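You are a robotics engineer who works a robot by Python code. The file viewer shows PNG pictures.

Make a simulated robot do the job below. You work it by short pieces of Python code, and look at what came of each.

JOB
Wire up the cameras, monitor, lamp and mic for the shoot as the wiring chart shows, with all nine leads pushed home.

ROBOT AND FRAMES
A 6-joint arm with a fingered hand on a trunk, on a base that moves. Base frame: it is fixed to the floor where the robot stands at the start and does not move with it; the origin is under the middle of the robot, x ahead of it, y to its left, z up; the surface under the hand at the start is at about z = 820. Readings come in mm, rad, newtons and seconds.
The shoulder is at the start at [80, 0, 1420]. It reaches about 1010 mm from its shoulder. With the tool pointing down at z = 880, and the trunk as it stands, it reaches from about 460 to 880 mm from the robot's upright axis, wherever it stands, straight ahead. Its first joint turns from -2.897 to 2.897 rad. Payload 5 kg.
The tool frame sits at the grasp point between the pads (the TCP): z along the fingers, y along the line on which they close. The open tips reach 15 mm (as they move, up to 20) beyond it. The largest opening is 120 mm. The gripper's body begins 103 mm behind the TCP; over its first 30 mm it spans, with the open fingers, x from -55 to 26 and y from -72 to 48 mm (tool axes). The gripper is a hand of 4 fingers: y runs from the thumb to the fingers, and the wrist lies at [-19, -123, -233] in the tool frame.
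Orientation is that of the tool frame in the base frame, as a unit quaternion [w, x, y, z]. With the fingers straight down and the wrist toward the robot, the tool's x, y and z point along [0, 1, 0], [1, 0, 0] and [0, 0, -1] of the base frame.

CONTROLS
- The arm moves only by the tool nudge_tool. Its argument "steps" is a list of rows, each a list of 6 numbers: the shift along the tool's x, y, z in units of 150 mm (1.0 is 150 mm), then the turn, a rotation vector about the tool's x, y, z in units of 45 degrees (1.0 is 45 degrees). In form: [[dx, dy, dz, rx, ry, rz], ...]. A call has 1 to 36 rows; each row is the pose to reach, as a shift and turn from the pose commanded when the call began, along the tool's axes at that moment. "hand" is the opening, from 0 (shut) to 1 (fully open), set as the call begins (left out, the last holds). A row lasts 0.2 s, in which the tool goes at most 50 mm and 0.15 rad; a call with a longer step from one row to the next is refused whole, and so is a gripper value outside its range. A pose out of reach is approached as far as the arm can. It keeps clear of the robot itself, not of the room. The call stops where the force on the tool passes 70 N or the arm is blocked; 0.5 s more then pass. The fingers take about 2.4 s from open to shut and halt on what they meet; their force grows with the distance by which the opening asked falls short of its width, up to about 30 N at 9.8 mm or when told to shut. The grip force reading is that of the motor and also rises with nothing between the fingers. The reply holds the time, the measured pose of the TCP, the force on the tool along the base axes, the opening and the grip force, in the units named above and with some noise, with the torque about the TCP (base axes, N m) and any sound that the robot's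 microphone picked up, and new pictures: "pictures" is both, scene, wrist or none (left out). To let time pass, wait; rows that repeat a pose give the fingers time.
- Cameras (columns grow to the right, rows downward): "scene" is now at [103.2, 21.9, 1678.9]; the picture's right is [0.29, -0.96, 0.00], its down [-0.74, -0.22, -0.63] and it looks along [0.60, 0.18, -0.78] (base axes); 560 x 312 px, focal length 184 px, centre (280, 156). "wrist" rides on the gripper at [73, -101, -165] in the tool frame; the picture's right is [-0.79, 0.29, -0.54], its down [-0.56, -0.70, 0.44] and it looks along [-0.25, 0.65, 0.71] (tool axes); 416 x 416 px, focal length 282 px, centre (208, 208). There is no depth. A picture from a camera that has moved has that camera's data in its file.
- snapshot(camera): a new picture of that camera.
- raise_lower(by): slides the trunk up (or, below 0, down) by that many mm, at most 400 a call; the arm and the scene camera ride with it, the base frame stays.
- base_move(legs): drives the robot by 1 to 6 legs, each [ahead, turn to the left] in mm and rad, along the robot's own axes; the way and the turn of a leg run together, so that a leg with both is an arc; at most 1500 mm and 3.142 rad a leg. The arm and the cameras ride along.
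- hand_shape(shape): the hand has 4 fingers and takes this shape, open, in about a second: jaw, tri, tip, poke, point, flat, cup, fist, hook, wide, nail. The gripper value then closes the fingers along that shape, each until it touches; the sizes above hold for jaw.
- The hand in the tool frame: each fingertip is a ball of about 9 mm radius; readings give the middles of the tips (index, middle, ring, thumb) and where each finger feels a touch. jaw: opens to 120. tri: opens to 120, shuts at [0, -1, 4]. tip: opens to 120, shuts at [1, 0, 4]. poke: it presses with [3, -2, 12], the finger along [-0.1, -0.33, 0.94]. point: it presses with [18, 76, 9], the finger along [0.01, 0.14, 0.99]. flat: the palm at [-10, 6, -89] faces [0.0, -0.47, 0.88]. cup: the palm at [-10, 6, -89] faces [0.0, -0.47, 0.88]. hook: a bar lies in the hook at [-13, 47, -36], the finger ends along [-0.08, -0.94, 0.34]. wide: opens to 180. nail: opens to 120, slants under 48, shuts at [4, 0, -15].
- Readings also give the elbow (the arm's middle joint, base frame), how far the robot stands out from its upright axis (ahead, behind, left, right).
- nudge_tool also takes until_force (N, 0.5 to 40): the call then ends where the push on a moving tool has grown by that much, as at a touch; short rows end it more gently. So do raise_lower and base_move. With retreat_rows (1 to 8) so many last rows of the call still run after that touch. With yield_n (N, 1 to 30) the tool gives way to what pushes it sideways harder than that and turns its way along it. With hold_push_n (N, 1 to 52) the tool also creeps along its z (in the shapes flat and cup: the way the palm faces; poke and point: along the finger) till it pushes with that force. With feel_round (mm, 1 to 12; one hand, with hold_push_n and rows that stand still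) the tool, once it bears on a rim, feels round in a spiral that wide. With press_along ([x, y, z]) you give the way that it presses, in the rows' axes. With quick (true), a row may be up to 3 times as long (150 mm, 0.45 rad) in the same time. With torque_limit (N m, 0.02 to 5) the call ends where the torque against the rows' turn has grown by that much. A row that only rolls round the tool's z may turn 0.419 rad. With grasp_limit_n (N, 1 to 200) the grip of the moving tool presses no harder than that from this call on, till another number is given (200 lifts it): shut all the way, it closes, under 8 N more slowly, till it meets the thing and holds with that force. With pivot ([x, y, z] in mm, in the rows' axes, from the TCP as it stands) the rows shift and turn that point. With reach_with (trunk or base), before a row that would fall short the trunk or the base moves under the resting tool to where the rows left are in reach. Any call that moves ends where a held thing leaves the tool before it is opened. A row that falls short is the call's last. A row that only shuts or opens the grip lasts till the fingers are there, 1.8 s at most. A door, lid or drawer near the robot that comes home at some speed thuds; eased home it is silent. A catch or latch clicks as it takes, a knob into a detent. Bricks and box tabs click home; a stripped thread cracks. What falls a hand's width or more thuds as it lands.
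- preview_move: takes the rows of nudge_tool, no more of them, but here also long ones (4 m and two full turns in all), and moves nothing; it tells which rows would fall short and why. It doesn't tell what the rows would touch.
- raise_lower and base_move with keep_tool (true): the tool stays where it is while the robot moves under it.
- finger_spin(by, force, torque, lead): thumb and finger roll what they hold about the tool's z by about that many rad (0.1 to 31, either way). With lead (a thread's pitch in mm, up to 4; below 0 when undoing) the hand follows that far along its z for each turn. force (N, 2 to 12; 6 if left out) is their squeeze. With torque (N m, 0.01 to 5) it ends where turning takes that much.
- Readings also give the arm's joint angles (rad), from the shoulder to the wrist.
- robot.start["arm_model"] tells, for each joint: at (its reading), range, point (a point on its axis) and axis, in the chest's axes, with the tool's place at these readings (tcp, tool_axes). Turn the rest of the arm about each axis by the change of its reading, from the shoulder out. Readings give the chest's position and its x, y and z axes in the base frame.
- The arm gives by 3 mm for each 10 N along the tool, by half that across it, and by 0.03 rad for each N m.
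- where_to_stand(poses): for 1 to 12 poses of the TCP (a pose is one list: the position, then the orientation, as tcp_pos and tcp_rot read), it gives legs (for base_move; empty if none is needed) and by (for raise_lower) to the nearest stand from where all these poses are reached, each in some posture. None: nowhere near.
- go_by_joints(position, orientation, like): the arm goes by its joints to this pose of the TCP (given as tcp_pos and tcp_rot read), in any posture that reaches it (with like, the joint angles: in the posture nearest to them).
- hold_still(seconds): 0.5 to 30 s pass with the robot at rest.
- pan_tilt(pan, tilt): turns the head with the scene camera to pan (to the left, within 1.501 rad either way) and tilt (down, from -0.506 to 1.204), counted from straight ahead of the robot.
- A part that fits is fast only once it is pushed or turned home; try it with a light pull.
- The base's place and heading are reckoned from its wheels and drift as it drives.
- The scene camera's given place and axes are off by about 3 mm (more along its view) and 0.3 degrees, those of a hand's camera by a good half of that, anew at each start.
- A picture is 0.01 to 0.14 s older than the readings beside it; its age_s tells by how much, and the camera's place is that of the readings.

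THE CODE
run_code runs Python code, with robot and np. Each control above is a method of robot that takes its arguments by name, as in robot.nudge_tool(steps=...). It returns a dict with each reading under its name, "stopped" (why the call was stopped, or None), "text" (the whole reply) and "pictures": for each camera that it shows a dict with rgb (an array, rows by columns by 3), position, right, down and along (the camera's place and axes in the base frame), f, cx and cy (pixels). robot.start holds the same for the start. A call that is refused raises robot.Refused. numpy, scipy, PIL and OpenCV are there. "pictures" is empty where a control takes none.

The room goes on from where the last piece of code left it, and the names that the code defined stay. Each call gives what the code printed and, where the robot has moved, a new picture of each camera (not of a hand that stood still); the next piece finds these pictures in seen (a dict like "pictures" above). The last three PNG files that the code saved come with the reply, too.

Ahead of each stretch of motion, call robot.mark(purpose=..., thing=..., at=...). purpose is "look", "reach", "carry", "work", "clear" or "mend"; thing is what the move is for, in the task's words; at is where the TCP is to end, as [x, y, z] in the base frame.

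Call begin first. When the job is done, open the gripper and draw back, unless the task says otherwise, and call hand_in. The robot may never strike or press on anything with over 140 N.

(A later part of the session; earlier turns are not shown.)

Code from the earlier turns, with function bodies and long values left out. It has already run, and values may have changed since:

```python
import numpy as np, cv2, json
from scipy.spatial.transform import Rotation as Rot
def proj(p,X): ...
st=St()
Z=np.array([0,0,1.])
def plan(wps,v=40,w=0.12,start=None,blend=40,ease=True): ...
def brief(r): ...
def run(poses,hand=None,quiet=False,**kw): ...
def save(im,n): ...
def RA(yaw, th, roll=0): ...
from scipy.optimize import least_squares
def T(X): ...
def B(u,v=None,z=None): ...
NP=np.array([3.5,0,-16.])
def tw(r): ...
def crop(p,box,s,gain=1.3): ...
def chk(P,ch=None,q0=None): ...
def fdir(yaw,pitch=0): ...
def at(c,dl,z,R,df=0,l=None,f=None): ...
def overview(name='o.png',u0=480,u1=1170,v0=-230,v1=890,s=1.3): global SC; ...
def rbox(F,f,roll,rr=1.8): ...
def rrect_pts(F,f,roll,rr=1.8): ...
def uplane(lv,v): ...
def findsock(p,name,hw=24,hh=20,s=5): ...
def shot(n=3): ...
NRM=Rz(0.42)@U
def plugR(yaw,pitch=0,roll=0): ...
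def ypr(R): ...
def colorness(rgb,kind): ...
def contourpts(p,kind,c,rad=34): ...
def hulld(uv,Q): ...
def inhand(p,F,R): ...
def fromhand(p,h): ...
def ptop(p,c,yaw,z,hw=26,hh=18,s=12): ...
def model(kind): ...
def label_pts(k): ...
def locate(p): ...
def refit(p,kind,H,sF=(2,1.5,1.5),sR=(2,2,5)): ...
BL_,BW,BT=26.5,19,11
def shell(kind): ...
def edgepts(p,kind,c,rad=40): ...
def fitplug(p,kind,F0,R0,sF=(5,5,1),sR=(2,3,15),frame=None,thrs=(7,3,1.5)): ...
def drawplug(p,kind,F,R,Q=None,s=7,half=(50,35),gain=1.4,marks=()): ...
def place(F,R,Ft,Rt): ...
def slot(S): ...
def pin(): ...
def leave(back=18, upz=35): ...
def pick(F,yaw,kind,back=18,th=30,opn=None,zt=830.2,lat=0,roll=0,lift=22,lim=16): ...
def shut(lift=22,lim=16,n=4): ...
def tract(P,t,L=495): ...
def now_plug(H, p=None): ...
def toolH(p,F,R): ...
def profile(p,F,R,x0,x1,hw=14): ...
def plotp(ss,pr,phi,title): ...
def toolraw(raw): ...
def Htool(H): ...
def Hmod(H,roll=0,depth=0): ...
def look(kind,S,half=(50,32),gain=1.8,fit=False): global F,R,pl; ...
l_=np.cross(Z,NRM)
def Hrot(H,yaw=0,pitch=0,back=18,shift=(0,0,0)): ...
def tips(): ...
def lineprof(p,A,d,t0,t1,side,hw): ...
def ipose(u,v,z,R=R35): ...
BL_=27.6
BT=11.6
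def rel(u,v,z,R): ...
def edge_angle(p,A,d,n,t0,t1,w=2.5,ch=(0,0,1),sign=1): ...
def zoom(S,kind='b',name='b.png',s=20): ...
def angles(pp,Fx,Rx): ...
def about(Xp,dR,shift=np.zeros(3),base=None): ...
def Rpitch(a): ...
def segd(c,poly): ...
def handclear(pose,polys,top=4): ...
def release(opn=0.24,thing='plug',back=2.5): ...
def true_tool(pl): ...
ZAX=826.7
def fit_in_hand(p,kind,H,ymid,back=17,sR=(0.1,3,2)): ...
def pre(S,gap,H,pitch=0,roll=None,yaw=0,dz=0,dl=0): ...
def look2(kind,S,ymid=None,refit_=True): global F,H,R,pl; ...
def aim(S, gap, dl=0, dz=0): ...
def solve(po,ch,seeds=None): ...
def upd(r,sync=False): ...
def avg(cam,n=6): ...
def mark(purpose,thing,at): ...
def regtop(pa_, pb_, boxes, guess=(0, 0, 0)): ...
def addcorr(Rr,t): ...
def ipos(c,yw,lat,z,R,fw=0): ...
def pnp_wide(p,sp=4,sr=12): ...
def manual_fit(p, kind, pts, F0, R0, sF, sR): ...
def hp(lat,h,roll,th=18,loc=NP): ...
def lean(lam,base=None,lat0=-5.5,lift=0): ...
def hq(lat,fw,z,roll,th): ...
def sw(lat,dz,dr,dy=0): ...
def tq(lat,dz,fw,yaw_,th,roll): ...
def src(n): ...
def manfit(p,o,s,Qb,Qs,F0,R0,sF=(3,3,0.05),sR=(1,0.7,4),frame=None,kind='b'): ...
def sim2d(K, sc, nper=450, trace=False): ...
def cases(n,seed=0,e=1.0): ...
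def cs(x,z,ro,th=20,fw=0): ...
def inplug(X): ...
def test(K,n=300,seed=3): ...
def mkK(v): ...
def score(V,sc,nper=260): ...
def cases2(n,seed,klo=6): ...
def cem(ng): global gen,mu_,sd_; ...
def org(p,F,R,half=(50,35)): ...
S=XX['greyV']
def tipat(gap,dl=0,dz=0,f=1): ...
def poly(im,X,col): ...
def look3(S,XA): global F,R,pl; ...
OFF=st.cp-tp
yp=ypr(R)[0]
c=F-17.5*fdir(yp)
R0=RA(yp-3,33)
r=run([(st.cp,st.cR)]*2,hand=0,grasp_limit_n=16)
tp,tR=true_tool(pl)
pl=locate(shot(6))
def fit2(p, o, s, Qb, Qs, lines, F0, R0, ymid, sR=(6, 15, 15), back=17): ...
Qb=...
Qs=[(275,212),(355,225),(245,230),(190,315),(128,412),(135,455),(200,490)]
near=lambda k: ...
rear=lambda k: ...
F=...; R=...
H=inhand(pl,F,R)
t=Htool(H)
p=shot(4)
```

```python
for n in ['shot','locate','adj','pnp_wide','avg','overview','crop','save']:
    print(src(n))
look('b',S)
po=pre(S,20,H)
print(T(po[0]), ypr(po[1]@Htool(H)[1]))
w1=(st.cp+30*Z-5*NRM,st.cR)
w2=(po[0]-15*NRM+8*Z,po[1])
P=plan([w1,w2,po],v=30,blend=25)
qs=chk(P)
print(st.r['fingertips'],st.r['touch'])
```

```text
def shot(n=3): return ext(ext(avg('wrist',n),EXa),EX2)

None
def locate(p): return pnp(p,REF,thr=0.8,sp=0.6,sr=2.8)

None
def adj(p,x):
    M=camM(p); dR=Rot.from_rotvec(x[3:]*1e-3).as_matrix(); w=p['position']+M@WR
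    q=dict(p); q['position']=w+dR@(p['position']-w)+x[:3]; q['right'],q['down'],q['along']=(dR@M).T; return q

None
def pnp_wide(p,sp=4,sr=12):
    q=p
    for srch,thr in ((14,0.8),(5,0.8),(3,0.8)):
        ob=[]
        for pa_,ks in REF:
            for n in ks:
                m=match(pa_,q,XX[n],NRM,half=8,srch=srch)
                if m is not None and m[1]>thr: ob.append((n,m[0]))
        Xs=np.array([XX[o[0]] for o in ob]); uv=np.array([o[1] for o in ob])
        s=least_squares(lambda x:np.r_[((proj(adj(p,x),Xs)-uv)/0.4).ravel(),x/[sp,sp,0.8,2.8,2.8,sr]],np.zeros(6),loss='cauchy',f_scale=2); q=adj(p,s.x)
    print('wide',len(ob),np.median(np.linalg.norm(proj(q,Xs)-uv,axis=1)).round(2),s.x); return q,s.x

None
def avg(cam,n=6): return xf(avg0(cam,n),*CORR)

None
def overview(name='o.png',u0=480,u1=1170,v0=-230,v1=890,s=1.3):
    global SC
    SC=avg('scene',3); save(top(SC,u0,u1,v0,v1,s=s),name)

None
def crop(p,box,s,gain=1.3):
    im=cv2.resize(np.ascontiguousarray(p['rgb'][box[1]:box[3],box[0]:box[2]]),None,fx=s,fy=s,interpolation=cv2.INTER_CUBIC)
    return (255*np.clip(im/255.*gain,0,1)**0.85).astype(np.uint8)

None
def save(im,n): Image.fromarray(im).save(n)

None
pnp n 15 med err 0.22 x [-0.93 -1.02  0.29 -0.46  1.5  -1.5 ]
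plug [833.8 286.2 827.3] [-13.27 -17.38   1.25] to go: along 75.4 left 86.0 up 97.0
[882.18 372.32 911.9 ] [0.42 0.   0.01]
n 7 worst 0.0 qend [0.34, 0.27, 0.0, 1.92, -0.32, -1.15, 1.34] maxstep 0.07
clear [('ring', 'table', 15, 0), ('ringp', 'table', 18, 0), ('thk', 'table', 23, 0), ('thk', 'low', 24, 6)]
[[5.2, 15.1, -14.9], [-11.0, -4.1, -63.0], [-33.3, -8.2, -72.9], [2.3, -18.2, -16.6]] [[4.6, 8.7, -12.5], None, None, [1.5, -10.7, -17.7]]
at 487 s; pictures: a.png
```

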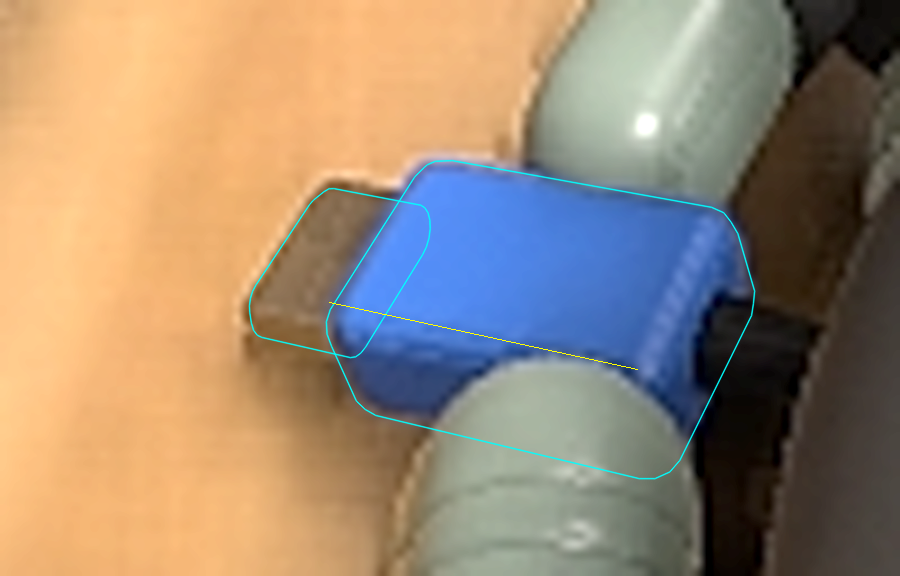

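```python
po=pre(S,21,H)
w1=(st.cp+30*Z-8*NRM,st.cR)
w2=(po[0]-18*NRM+6*Z,po[1])
P=plan([w1,w2,po],v=25,blend=25)
qs=chk(P)
mark('carry','blue lead plug to GREY CAMERA VIDEO',po[0])
r=run(P)
print(r['touch'])
look('b',S); zoom(S)
```

```text
n 8 worst 0.0 qend [0.34, 0.26, 0.0, 1.92, -0.32, -1.15, 1.34] maxstep 0.06
clear [('ring', 'table', 13, 0), ('ringp', 'table', 16, 0), ('thk', 'table', 21, 0), ('dip', 'table', 23, 0)]
clock: 488.6 | tcp_pos: [910.4, 274.2, 912.6] | contact_force: [0.4, -1.0, 0.5] | ft_torque: [-0.01, -0.01, -0.02] | width: 14.0 | finger_force: 15.7 | touch: [[3.9, 9.4, -12.7], -, -, [2.3, -9.9, -17.7]] | joint angles: [0.337, 0.265, 0.0, 1.925, -0.314, -1.152, 1.339] | joints allow a turn about the tool's z of: [1.396, -3.665]
[[3.9, 9.4, -12.7], None, None, [2.3, -9.9, -17.7]]
pnp n 14 med err 0.19 x [-0.42  0.21  0.01 -0.52  0.86 -3.27]
plug [886.3 372.5 925.9] [ 0.6  -0.13 -0.21] to go: along 22.2 left 0.2 up -1.6
at 489 s; pictures: scene, wrist, a.png, b.png
```

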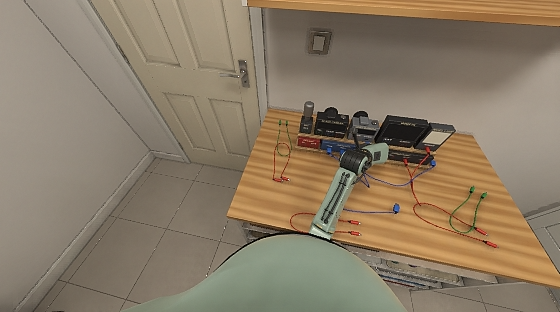

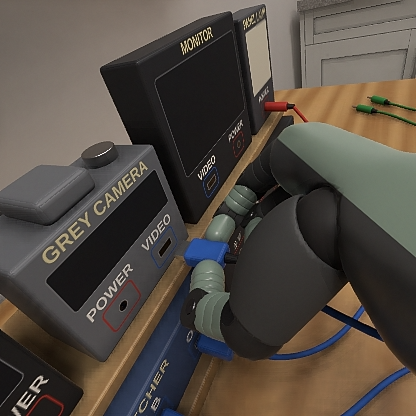

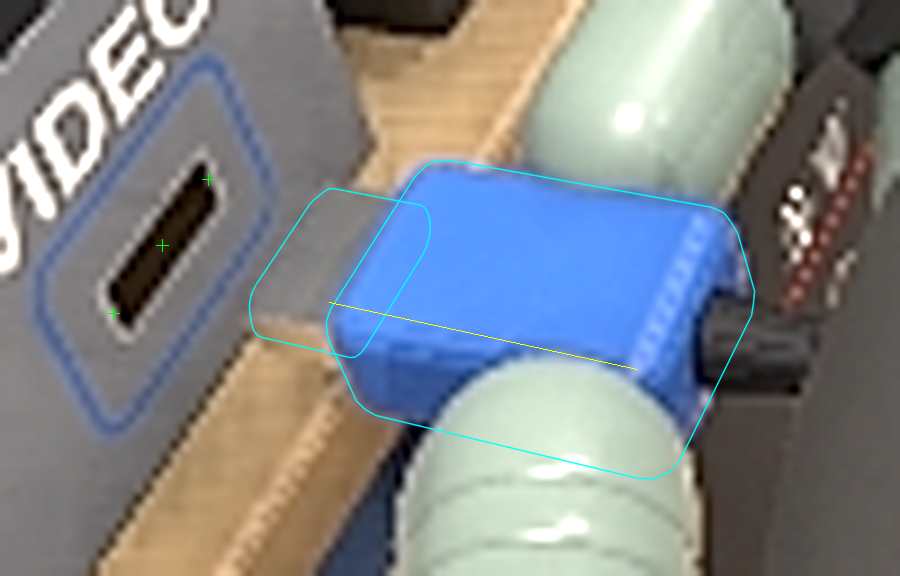

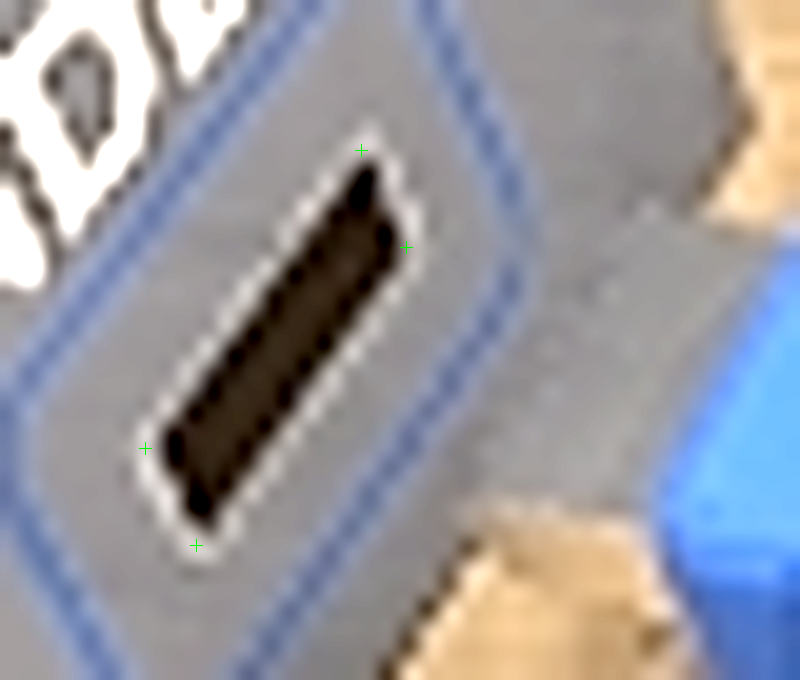

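```python
pl=locate(shot(8)); F,R=fromhand(pl,H)
o=np.array([168,228]); box=(o[0],o[1],o[0]+72,o[1]+50)
im=crop(pl,box,16,1.7); save(im,'a.png')
im2=im.copy()
def seg(a,b,col): 
    uv=(proj(pl,F+np.array([a,b],float)@R.T)-o)*16; cv2.line(im2,tuple(np.round(uv[0]).astype(int)),tuple(np.round(uv[1]).astype(int)),col,1,cv2.LINE_AA)
for M in (model('b'),shell('b')):
    cv2.polylines(im2,[np.round((cv2.convexHull(proj(pl,F+M@R.T).astype(np.float32))[:,0]-o)*16*16).astype(np.int32)],True,(0,255,255),1,cv2.LINE_AA,4)
seg([-BL_+1,BW/2-2,BT/2],[-BL_+1,-BW/2+2,BT/2],(255,255,0)); seg([-1,BW/2-2.3,BT/2],[-BL_+1,BW/2-2.3,BT/2],(255,255,0))
save(im2,'b.png'); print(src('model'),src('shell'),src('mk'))
```

```text
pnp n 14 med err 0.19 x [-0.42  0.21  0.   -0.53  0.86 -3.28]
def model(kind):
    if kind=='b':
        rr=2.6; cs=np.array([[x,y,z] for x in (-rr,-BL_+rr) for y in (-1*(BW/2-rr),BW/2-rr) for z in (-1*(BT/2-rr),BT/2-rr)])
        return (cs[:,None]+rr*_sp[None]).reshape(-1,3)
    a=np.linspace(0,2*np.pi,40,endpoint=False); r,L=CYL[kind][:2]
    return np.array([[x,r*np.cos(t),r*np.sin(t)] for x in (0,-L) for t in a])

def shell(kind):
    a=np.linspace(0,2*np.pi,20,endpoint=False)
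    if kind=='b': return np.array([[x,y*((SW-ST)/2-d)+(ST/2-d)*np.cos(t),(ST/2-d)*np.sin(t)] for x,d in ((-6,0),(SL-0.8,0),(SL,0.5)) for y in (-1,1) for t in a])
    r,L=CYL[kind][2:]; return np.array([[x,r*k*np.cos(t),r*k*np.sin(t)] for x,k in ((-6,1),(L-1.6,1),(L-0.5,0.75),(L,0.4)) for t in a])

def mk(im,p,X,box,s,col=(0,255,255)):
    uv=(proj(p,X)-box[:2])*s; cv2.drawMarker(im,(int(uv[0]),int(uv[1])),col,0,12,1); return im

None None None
at 489 s; pictures: a.png, b.png
```

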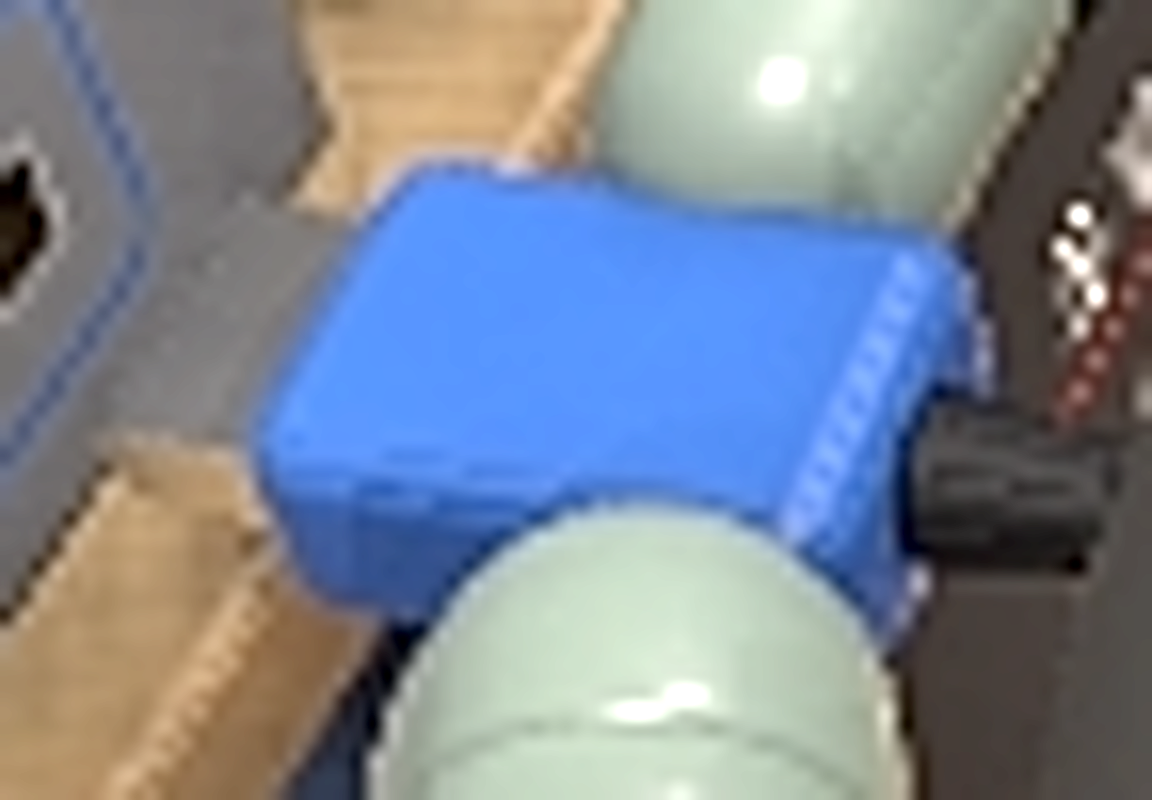

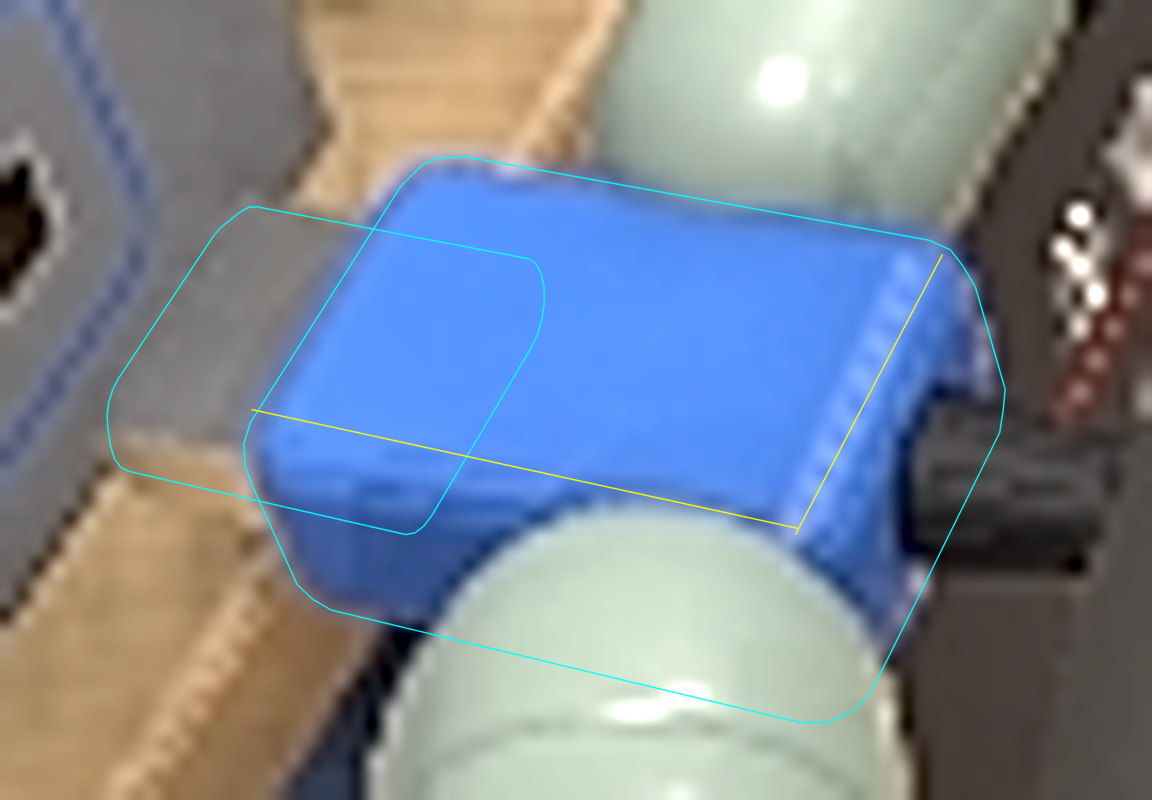

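```python
def fit3(p,o,s,Qb,Qs,lines,F0,R0,ymid,sR=(4,4,4),back=17,sy=0.15):
    cv=lambda q:np.array(q,float).reshape(-1,2)/s+o; Ms=[model('b'),shell('b')]; tp,tR=true_tool(p)
    pose=lambda x:(F0+x[:3],R0@Rot.from_rotvec(np.radians(x[3:6])).as_matrix())
    def res(x):
        F,R=pose(x); out=[(hulld(proj(p,F+M@R.T),cv(q))-x[6])/0.4 for M,q in zip(Ms,(Qb,Qs)) if len(q)]
        for e,q in lines:
            a,b=proj(p,F+np.array(e,float)@R.T); n=np.array([a[1]-b[1],b[0]-a[0]]); d=(cv(q)-a)@n/np.linalg.norm(n)/0.3; out.append(d-d.mean())
        return np.concatenate(out+[[((tR.T@(F-back*R[:,0]-tp))[1]-ymid)/sy],x[3:6]/sR,[x[6]/0.4]])
    s_=least_squares(res,np.zeros(7),loss='soft_l1'); print('res',(s_.fun[:-5]*0.4).round(1),'x',s_.x.round(2))
    C=np.linalg.inv(s_.jac.T@s_.jac); print('sd',np.sqrt(np.diag(C)).round(2)); return pose(s_.x)
tp,tR=true_tool(pl); ym=(tR.T@(F-17*R[:,0]-tp)); print(ym, st.r['fingertips'])
Qb=[(262,420),(300,355),(350,272),(395,197),(450,161),(520,170),(590,180),(880,228),(930,236),(962,275),(975,330),(985,380),(915,590),(893,635),(340,607),(375,620),(255,470),(275,535),(300,580)]
Qs=[(270,205),(330,220),(215,235),(165,310),(115,390),(130,475),(230,500)]
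lines=[([[-BL_+1.5,BW/2-2,BT/2],[-BL_+1.5,-BW/2+2,BT/2]],[(793,525),(835,440),(875,350),(912,265)])]
F2,R2=fit3(pl,o,16,Qb,Qs,lines,F,R,ym[1]); print(T(F2),ypr(R2)); d=S-F2-9*R2[:,0]; print(d@NRM,d@l_,d[2])
d=S-F-9*R[:,0]; print(d@NRM,d@l_,d[2])
save(drawplug(pl,'b',F2,R2,marks=slot(S),half=(40,27),gain=1.7,s=14),'a.png')
```

```text
[  3.61  -0.98 -16.19] [[3.7, 16.0, -14.6], [-11.4, -2.9, -69.2], [-33.8, -5.5, -77.3], [1.3, -17.4, -17.2]]
res [-0.  -0.1 -0.2 -0.4 -0.2 -0.1  0.   0.1  0.3  0.1 -0.4 -0.7  0.  -0.1
 -0.2  0.1 -0.4  0.1  0.1  0.5  0.3 -0.2  0.1  0.2  0.1  0.3  0.   0.2
  0.  -0.2] x [ 0.07  0.18  0.1  -3.46  0.14  0.64 -0.31]
sd [0.18 0.3  0.38 1.79 0.91 0.85 0.13]
[886.37 372.67 925.95] [ 1.24 -0.3  -3.66]
13.128572552010542 -0.15765885918062664 -1.6546241315252637
13.179081076336642 0.12729399166164249 -1.5833916930150478
at 489 s; pictures: a.png
```

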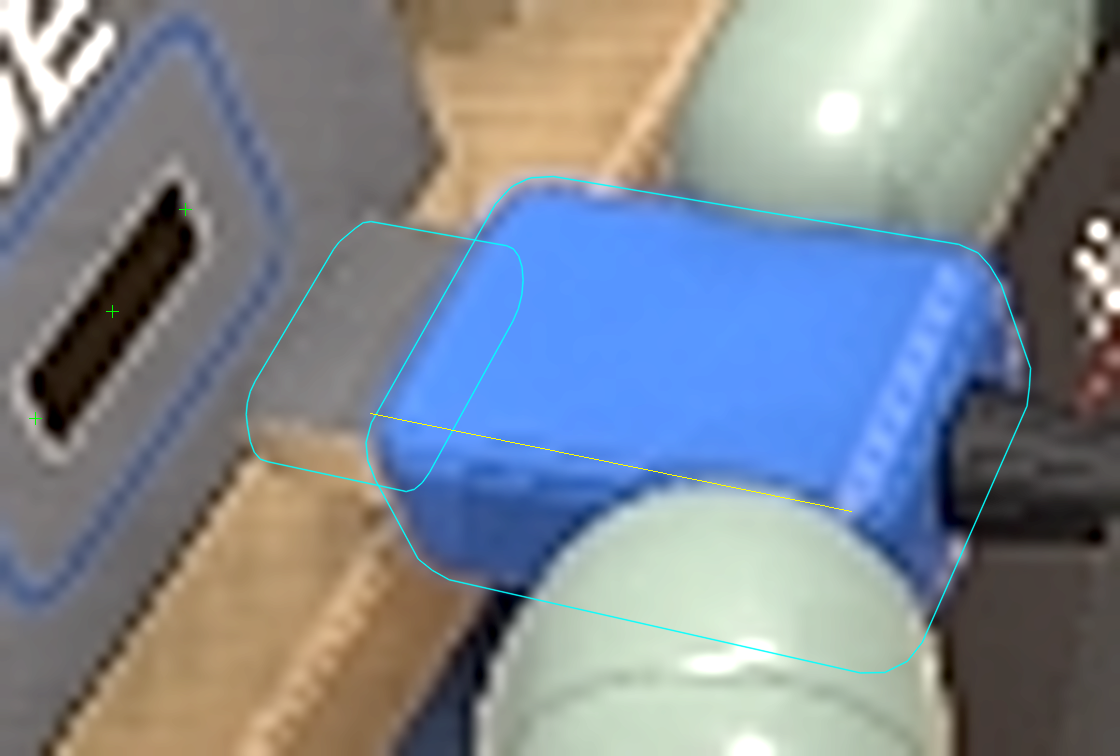

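```python
import inspect,linecache
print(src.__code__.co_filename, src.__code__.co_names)
ks=[k for k in linecache.cache.keys() if not k.startswith('/')]
print(len(ks),ks[-5:])
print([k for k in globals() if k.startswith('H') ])
```

```text
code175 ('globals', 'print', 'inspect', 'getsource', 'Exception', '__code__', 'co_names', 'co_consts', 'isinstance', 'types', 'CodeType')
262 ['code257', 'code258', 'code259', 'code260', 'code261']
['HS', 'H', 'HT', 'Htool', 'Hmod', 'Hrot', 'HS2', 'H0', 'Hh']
at 489 s; pictures: none, as the robot has not moved
```

```python
H=Hmod(inhand(pl,F2,R2),0.9,0); F,R=fromhand(pl,H); print(ypr(R))
def aim2(S,gap,dl=0,dz=0,roll=0,pitch=0,yaw=0):
    # as aim, but the roll is squared as well
    dR=plugR(0.42+yaw,pitch,roll)@R.T; tp,tR=true_tool(pl)
    return (S-gap*NRM+dl*l_+dz*Z-dR@(F-tp)+(st.cp-tp), dR@st.cR)
print(ypr(plugR(0.42,0,3)))
e=aim2(S,12,dl=-0.1); print((e[0]-st.cp)@np.array([NRM,l_,Z]).T, np.degrees(Rot.from_matrix(e[1]@st.cR.T).as_rotvec()))
mark('carry','blue lead plug to GREY CAMERA VIDEO',e[0])
r=run([((st.cp+e[0])/2+0.5*(e[0]-st.cp-((e[0]-st.cp)@NRM)*NRM),e[1]),e],quiet=True)
look('b',S); zoom(S)
```

```text
[ 1.24 -0.3  -2.76]
[0.42 0.   3.  ]
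[10.19  0.6  -1.75] [ 2.73 -0.52 -0.82]
pnp n 14 med err 0.2 x [ 0.16 -0.45  0.25 -1.29 -2.8  -0.32]
plug [897.  373.4 923. ] [0.43 0.33 0.12] to go: along 11.5 left -0.7 up 1.2
at 489 s; pictures: scene, wrist, a.png, b.png
```

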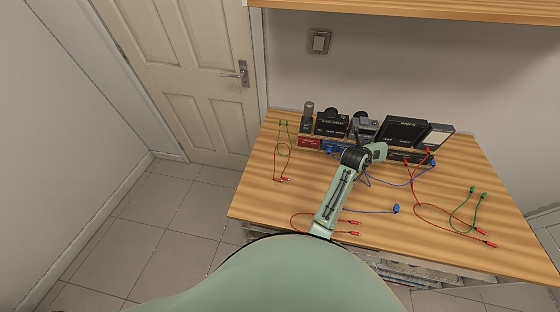

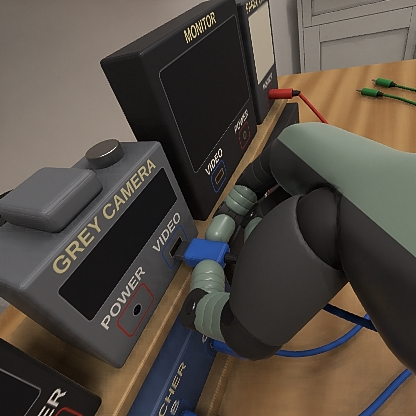

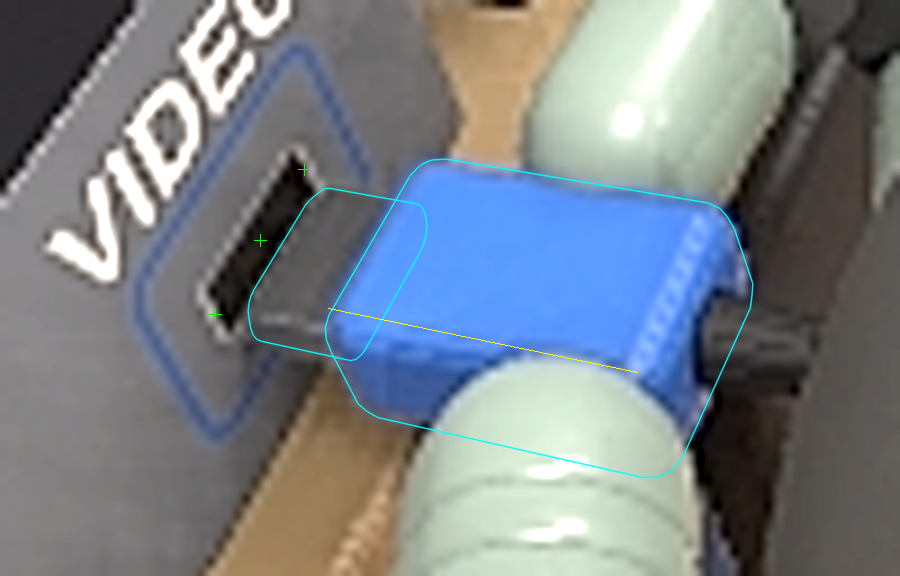

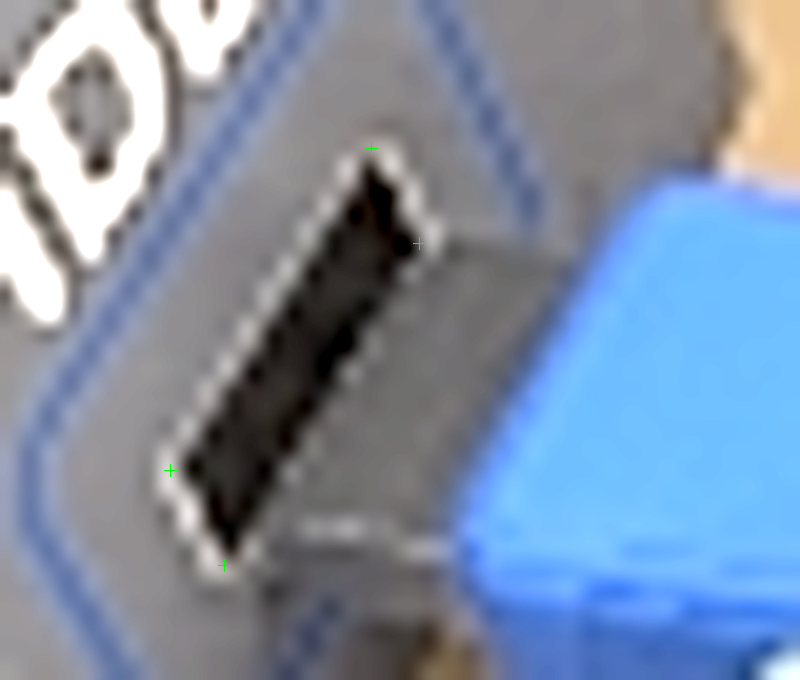

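```python
b0=st.cp-0.6*l_+1.1*Z; mark('work','push the blue plug into GREY CAMERA VIDEO',b0+12*NRM)
r=run([(b0+d*NRM,st.cR) for d in (0.5,2,4,6,8)],until_force=3.5)
look('b',S); zoom(S)
```

```text
STOPPED stopped in row 5: the force on the tool changed by as much as was asked; the commanded pose now lies on the row's line, as far along as the tool got
clock: 491.0 | tcp_pos: [924.9, 273.4, 911.7] | contact_force: [-0.9, 0.3, 1.4] | ft_torque: [-0.01, 0.0, 0.02] | width: 13.9 | finger_force: 16.1 | touch: [[3.9, 9.3, -13.0], -, -, [1.9, -10.4, -17.7]] | joint angles: [0.332, 0.298, 0.0, 1.881, -0.305, -1.162, 1.386] | joints allow a turn about the tool's z of: [1.396, -3.84] | stopped in row 5: the force on the tool changed by as much as was asked; the commanded pose now lies on the row's line, as far along as the tool got
pnp n 13 med err 0.22 x [-1.11  0.27 -0.21 -0.91  2.06  0.06]
plug [900.3 372.6 924.2] [0.46 0.18 0.08] to go: along 8.2 left 0.1 up 0.0
at 491 s; pictures: scene, wrist, a.png, b.png
```

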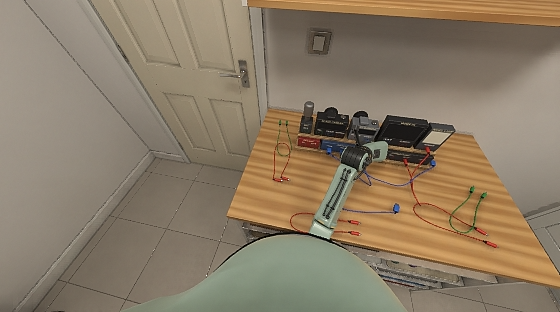

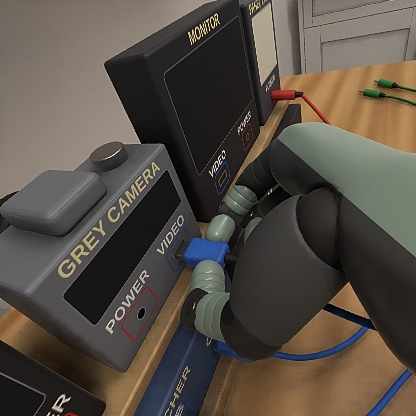

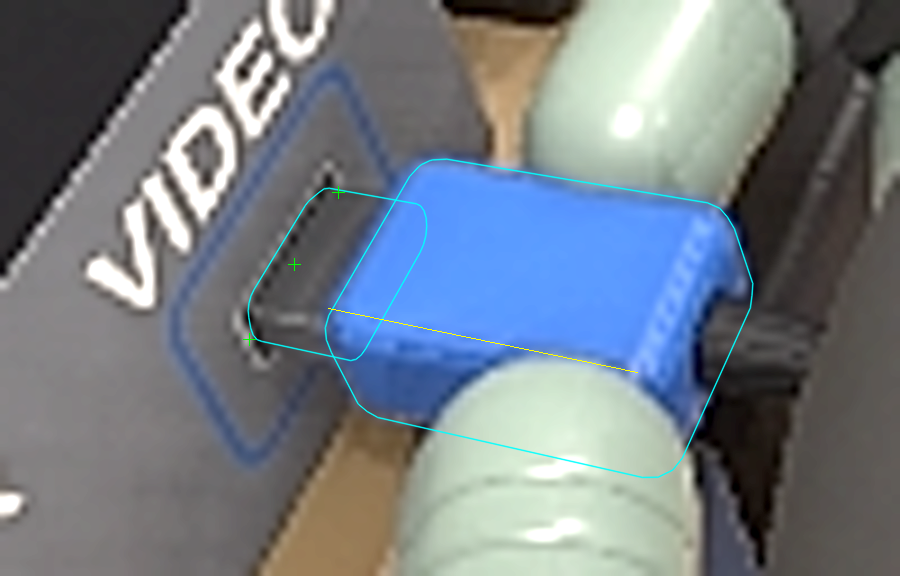

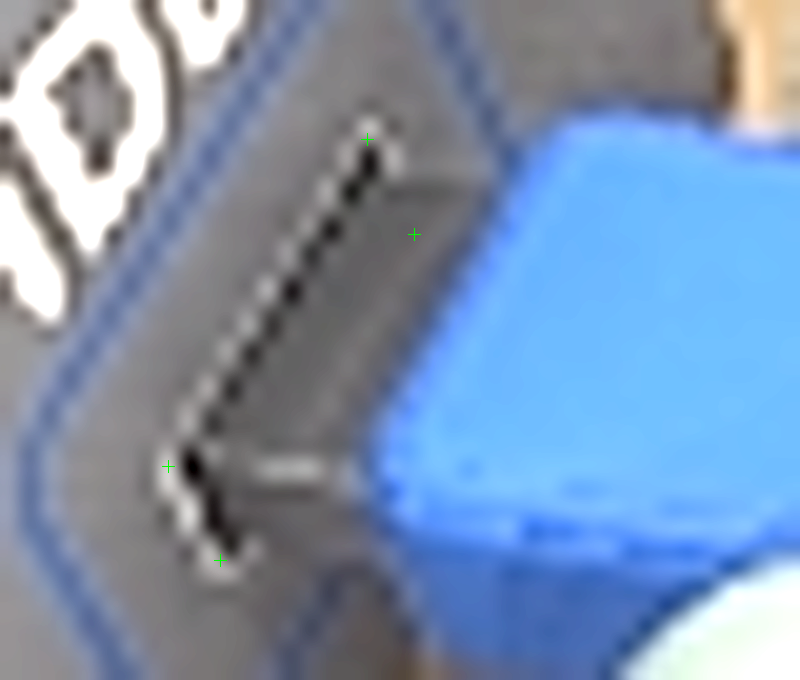

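```python
tp,tR=true_tool(pl); print((st.cp-tp)@np.array([NRM,l_,Z]).T, (b0-st.cp)@np.array([NRM,l_,Z]).T)
b1=b0+((st.cp-b0)@NRM)*NRM+0.15*Z+0.1*l_
r=run([(b1+d*NRM,st.cR) for d in (0,1.5,3,4.5,6,7.5)],until_force=9)
look('b',S); zoom(S)
```

```text
[2.76 0.54 0.7 ] [-4.98 -0.7  -0.45]
STOPPED stopped in row 6: the force on the tool changed by as much as was asked; the commanded pose now lies on the row's line, as far along as the tool got
clock: 492.9 | tcp_pos: [927.2, 272.6, 911.2] | contact_force: [-5.3, 0.7, -0.3] | ft_torque: [-0.07, -0.04, 0.0] | width: 13.8 | finger_force: 15.8 | touch: [[3.7, 9.2, -12.4], -, -, [0.6, -10.8, -16.5]] | joint angles: [0.332, 0.305, 0.0, 1.869, -0.307, -1.155, 1.388] | joints allow a turn about the tool's z of: [1.571, -4.014] | stopped in row 6: the force on the tool changed by as much as was asked; the commanded pose now lies on the row's line, as far along as the tool got
pnp n 12 med err 0.23 x [-1.19 -2.19 -0.24 -1.65  1.98 -1.76]
plug [903.  371.2 924. ] [ 0.37  0.15 -0.02] to go: along 5.5 left 1.6 up 0.2
at 493 s; pictures: scene, wrist, a.png, b.png
```

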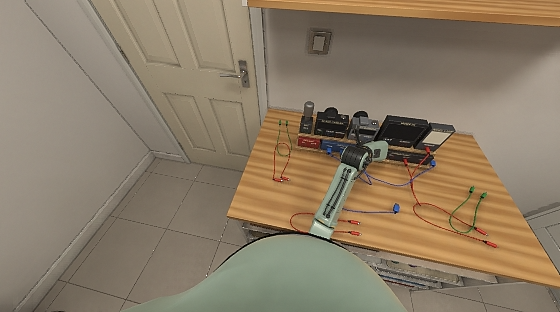

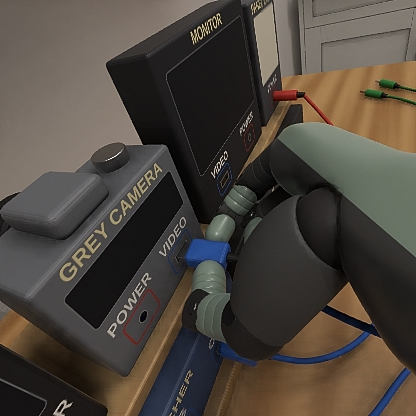

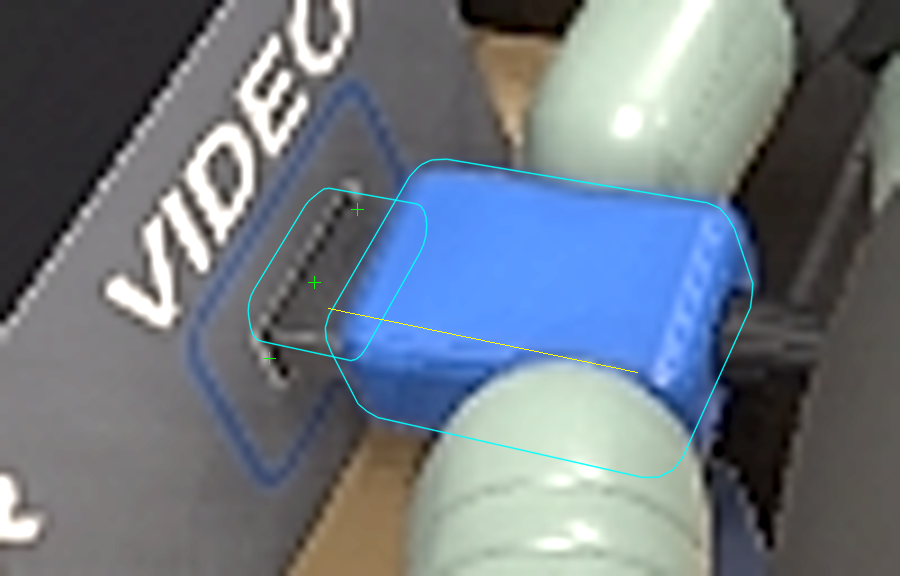

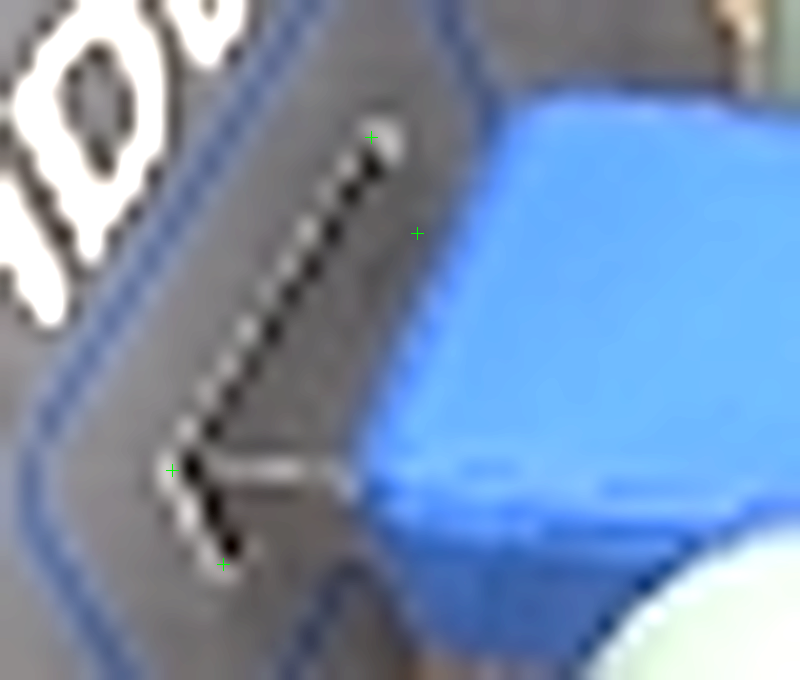

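```python
pl=locate(shot(10)); o=np.array([172,228]); box=(o[0],o[1],o[0]+72,o[1]+50)
save(crop(pl,box,16,2.0),'a.png')
d=S-pl['position']; print(np.linalg.norm(d), d/np.linalg.norm(d)@np.array([NRM,l_,Z]).T)
for e in (NRM,l_,Z): print(proj(pl,S+e)-proj(pl,S))
print(st.r['fingertips'], (proj(pl,S)-o)*16)
r=robot.hold_still(seconds=0.5); upd(r); brief(r)
```

```text
pnp n 12 med err 0.23 x [-1.19 -2.19 -0.24 -1.64  1.97 -1.75]
200.99994544628427 [ 0.53 -0.46 -0.71]
[-1.19 -0.23]
[-0.66  1.11]
[-0.46 -0.9 ]
[[5.1, 15.0, -15.1], [-11.4, -2.9, -69.2], [-32.8, -5.8, -78.1], [1.4, -16.2, -17.1]] [158.9  374.45]
clock: 493.4 | tcp_pos: [927.2, 272.9, 911.1] | contact_force: [-3.7, -0.7, 0.5] | mean force: [-3.85, 0.11, 0.71] | ft_torque: [-0.03, -0.05, -0.03] | width: 13.9 | finger_force: 15.9 | touch: [[2.2, 8.8, -12.2], -, -, [0.6, -9.4, -17.1]] | joint angles: [0.33, 0.304, 0.0, 1.869, -0.309, -1.155, 1.389]
at 493 s; pictures: scene, wrist, a.png
```

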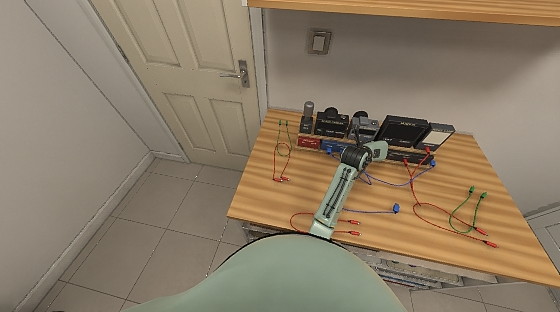

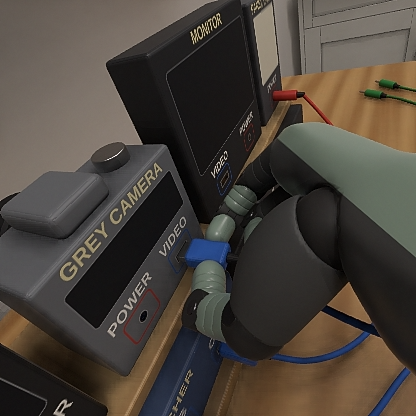

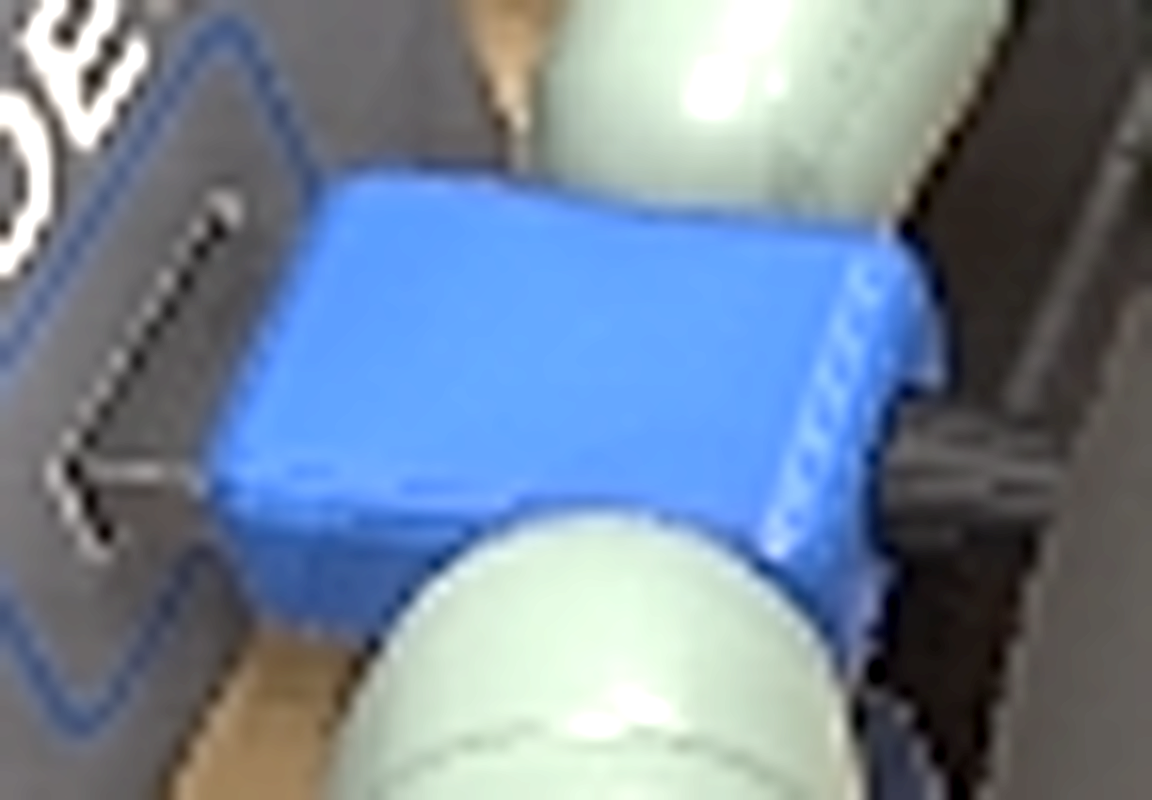

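```python
Qb=[(216,470),(250,375),(285,280),(318,200),(380,172),(450,174),(510,183),(820,226),(880,232),(915,262),(940,330),(943,370),(885,595),(860,670),(290,622),(340,635),(218,520),(245,585)]
Qs=[(130,550),(190,552)]
lines=[([[-BL_+1.5,BW/2-2,BT/2],[-BL_+1.5,-BW/2+2,BT/2]],[(778,535),(806,450),(840,355),(868,275)]),([[-3,BW/2-1,BT/2-1],[-20,BW/2-1,BT/2-1]],[(250,500),(350,512),(450,526)])]
F0,R0=fromhand(pl,H)
for ym in (-1.5,-0.9,-0.3):
    F2,R2=fit3(pl,o,16,Qb,[],lines,F0-1.5*NRM,R0,ym,sR=(3,5,8)); d=S-F2-9*R2[:,0]; print(ym,ypr(R2),'tip to go',(d@np.array([NRM,l_,Z]).T))
F2,R2=fit3(pl,o,16,Qb,[],lines,F0-1.5*NRM,R0,-0.9,sR=(3,5,8))
save(drawplug(pl,'b',F2,R2,marks=slot(S),half=(40,27),gain=2,s=14),'a.png')
```

```text
res [-0.4 -0.1  0.3  0.4 -0.2  0.1  0.1 -0.1 -0.  -0.1  0.1 -0.2  0.1  0.
 -0.3  0.  -0.   0.  -0.1 -0.1  0.1  0.2  0.3 -0.1 -0.2] x [-0.13  2.14  2.07 -0.76 -4.54  5.95 -0.46]
sd [0.2  0.35 0.57 2.25 1.66 1.11 0.13]
-1.5 [ 6.37  4.64 -1.03] tip to go [-1.64 -1.47 -2.56]
res [-0.4 -0.1  0.3  0.4 -0.2  0.1  0.  -0.2 -0.  -0.1  0.1 -0.2  0.1  0.
 -0.3 -0.   0.   0.  -0.1 -0.1  0.1  0.2  0.3 -0.1 -0.2] x [ 0.32  1.56  1.25 -0.6  -4.63  6.01 -0.34]
sd [0.2  0.35 0.56 2.23 1.65 1.1  0.13]
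-0.9 [ 6.43  4.73 -0.88] tip to go [-2.14 -0.94 -1.76]
res [-0.3 -0.1  0.3  0.4 -0.2  0.1  0.  -0.2 -0.  -0.1  0.2 -0.1  0.1  0.
 -0.3 -0.   0.1  0.1 -0.1 -0.1  0.1  0.2  0.3 -0.1 -0.2] x [ 0.77  0.97  0.43 -0.43 -4.72  6.08 -0.23]
sd [0.2  0.34 0.56 2.22 1.65 1.09 0.13]
-0.3 [ 6.49  4.83 -0.72] tip to go [-2.64 -0.41 -0.95]
res [-0.4 -0.1  0.3  0.4 -0.2  0.1  0.  -0.2 -0.  -0.1  0.1 -0.2  0.1  0.
 -0.3 -0.   0.   0.  -0.1 -0.1  0.1  0.2  0.3 -0.1 -0.2] x [ 0.32  1.56  1.25 -0.6  -4.63  6.01 -0.34]
sd [0.2  0.35 0.56 2.23 1.65 1.1  0.13]
at 493 s; pictures: a.png
```

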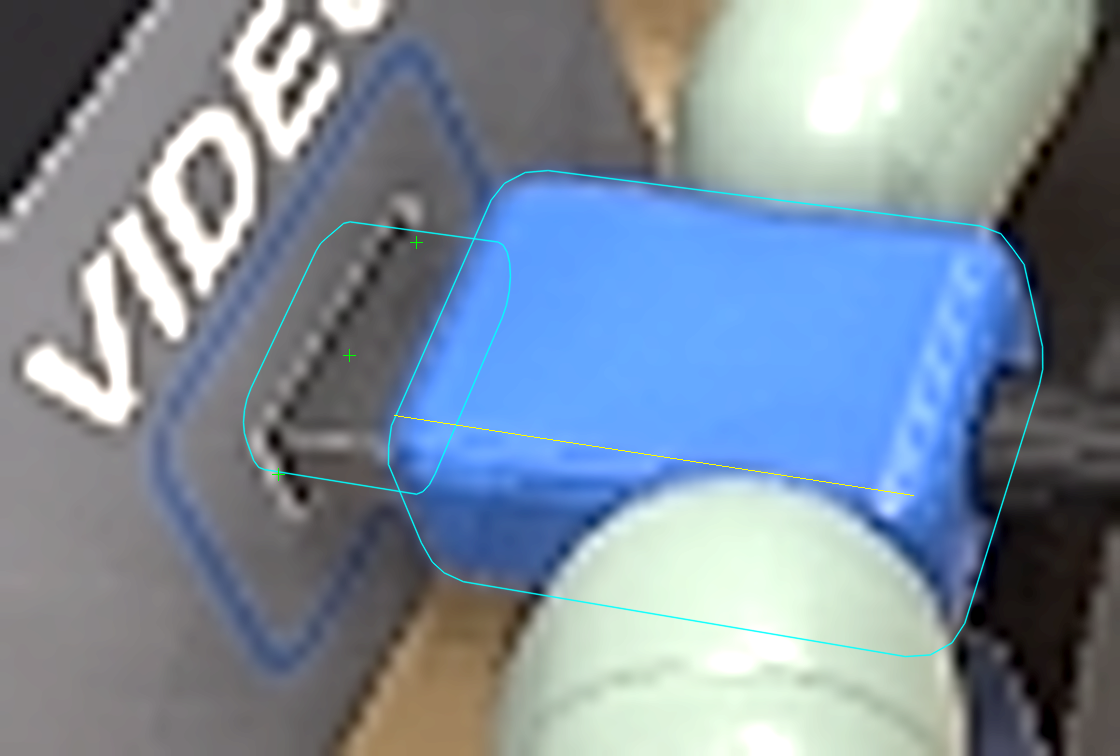

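```python
F2,R2=fit3(pl,o,16,Qb,[],lines,F0-1.5*NRM,R0,0.2,sR=(3,5,8)); H=inhand(pl,F2,R2); F,R=F2,R2
dR=plugR(0.42+0.5,0.8,0)@R.T; print(np.degrees(Rot.from_matrix(dR).as_rotvec()))
rv=Rot.from_matrix(dR).as_rotvec()
b1=b1+((st.cp-b1)@NRM)*NRM
P=[]
for a in (0.3,0.7,1,1):
    D=Rot.from_rotvec(a*rv).as_matrix(); P.append((S+D@(st.cp-S),D@st.cR))
qs=chk(P); print((P[-1][0]-st.cp)@np.array([NRM,l_,Z]).T)
mark('work','push the blue plug into GREY CAMERA VIDEO',P[-1][0]+6*NRM)
r=run(P)
look('b',S); zoom(S)
```

```text
res [-0.3 -0.1  0.3  0.4 -0.2  0.1  0.  -0.2 -0.  -0.1  0.2 -0.1  0.1  0.
 -0.3 -0.1  0.1  0.1 -0.1 -0.1  0.1  0.2  0.3 -0.1 -0.2] x [ 1.15  0.49 -0.25 -0.29 -4.79  6.14 -0.13]
sd [0.2  0.34 0.56 2.21 1.65 1.09 0.13]
[ 0.71  4.09 -5.6 ]
n 4 worst 0.0 qend [0.28, 0.35, 0.0, 1.85, -0.43, -1.29, 1.47] maxstep 0.05
clear [('dip', 'shelfb', 13, 0), ('dip', 'mon', 14, 0), ('thk', 'shelfb', 14, 2), ('thk', 'grey', 15, 2)]
[-0.88  1.08  0.74]
clock: 494.2 | tcp_pos: [925.9, 271.8, 911.4] | contact_force: [-4.8, 0.7, 0.6] | ft_torque: [-0.03, -0.08, -0.02] | width: 13.9 | finger_force: 16.4 | touch: [[3.4, 8.8, -11.5], -, -, [1.3, -10.3, -15.9]] | joint angles: [0.278, 0.347, 0.0, 1.85, -0.436, -1.283, 1.468] | joints allow a turn about the tool's z of: [1.222, -3.84]
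pnp n 14 med err 0.38 x [ 0.37 -1.73  0.01  0.66 -1.4   0.41]
plug [902.5 372.7 923.5] [0.87 1.2  0.02] to go: along 6.0 left 0.0 up 0.8
at 494 s; pictures: scene, wrist, a.png, b.png
```

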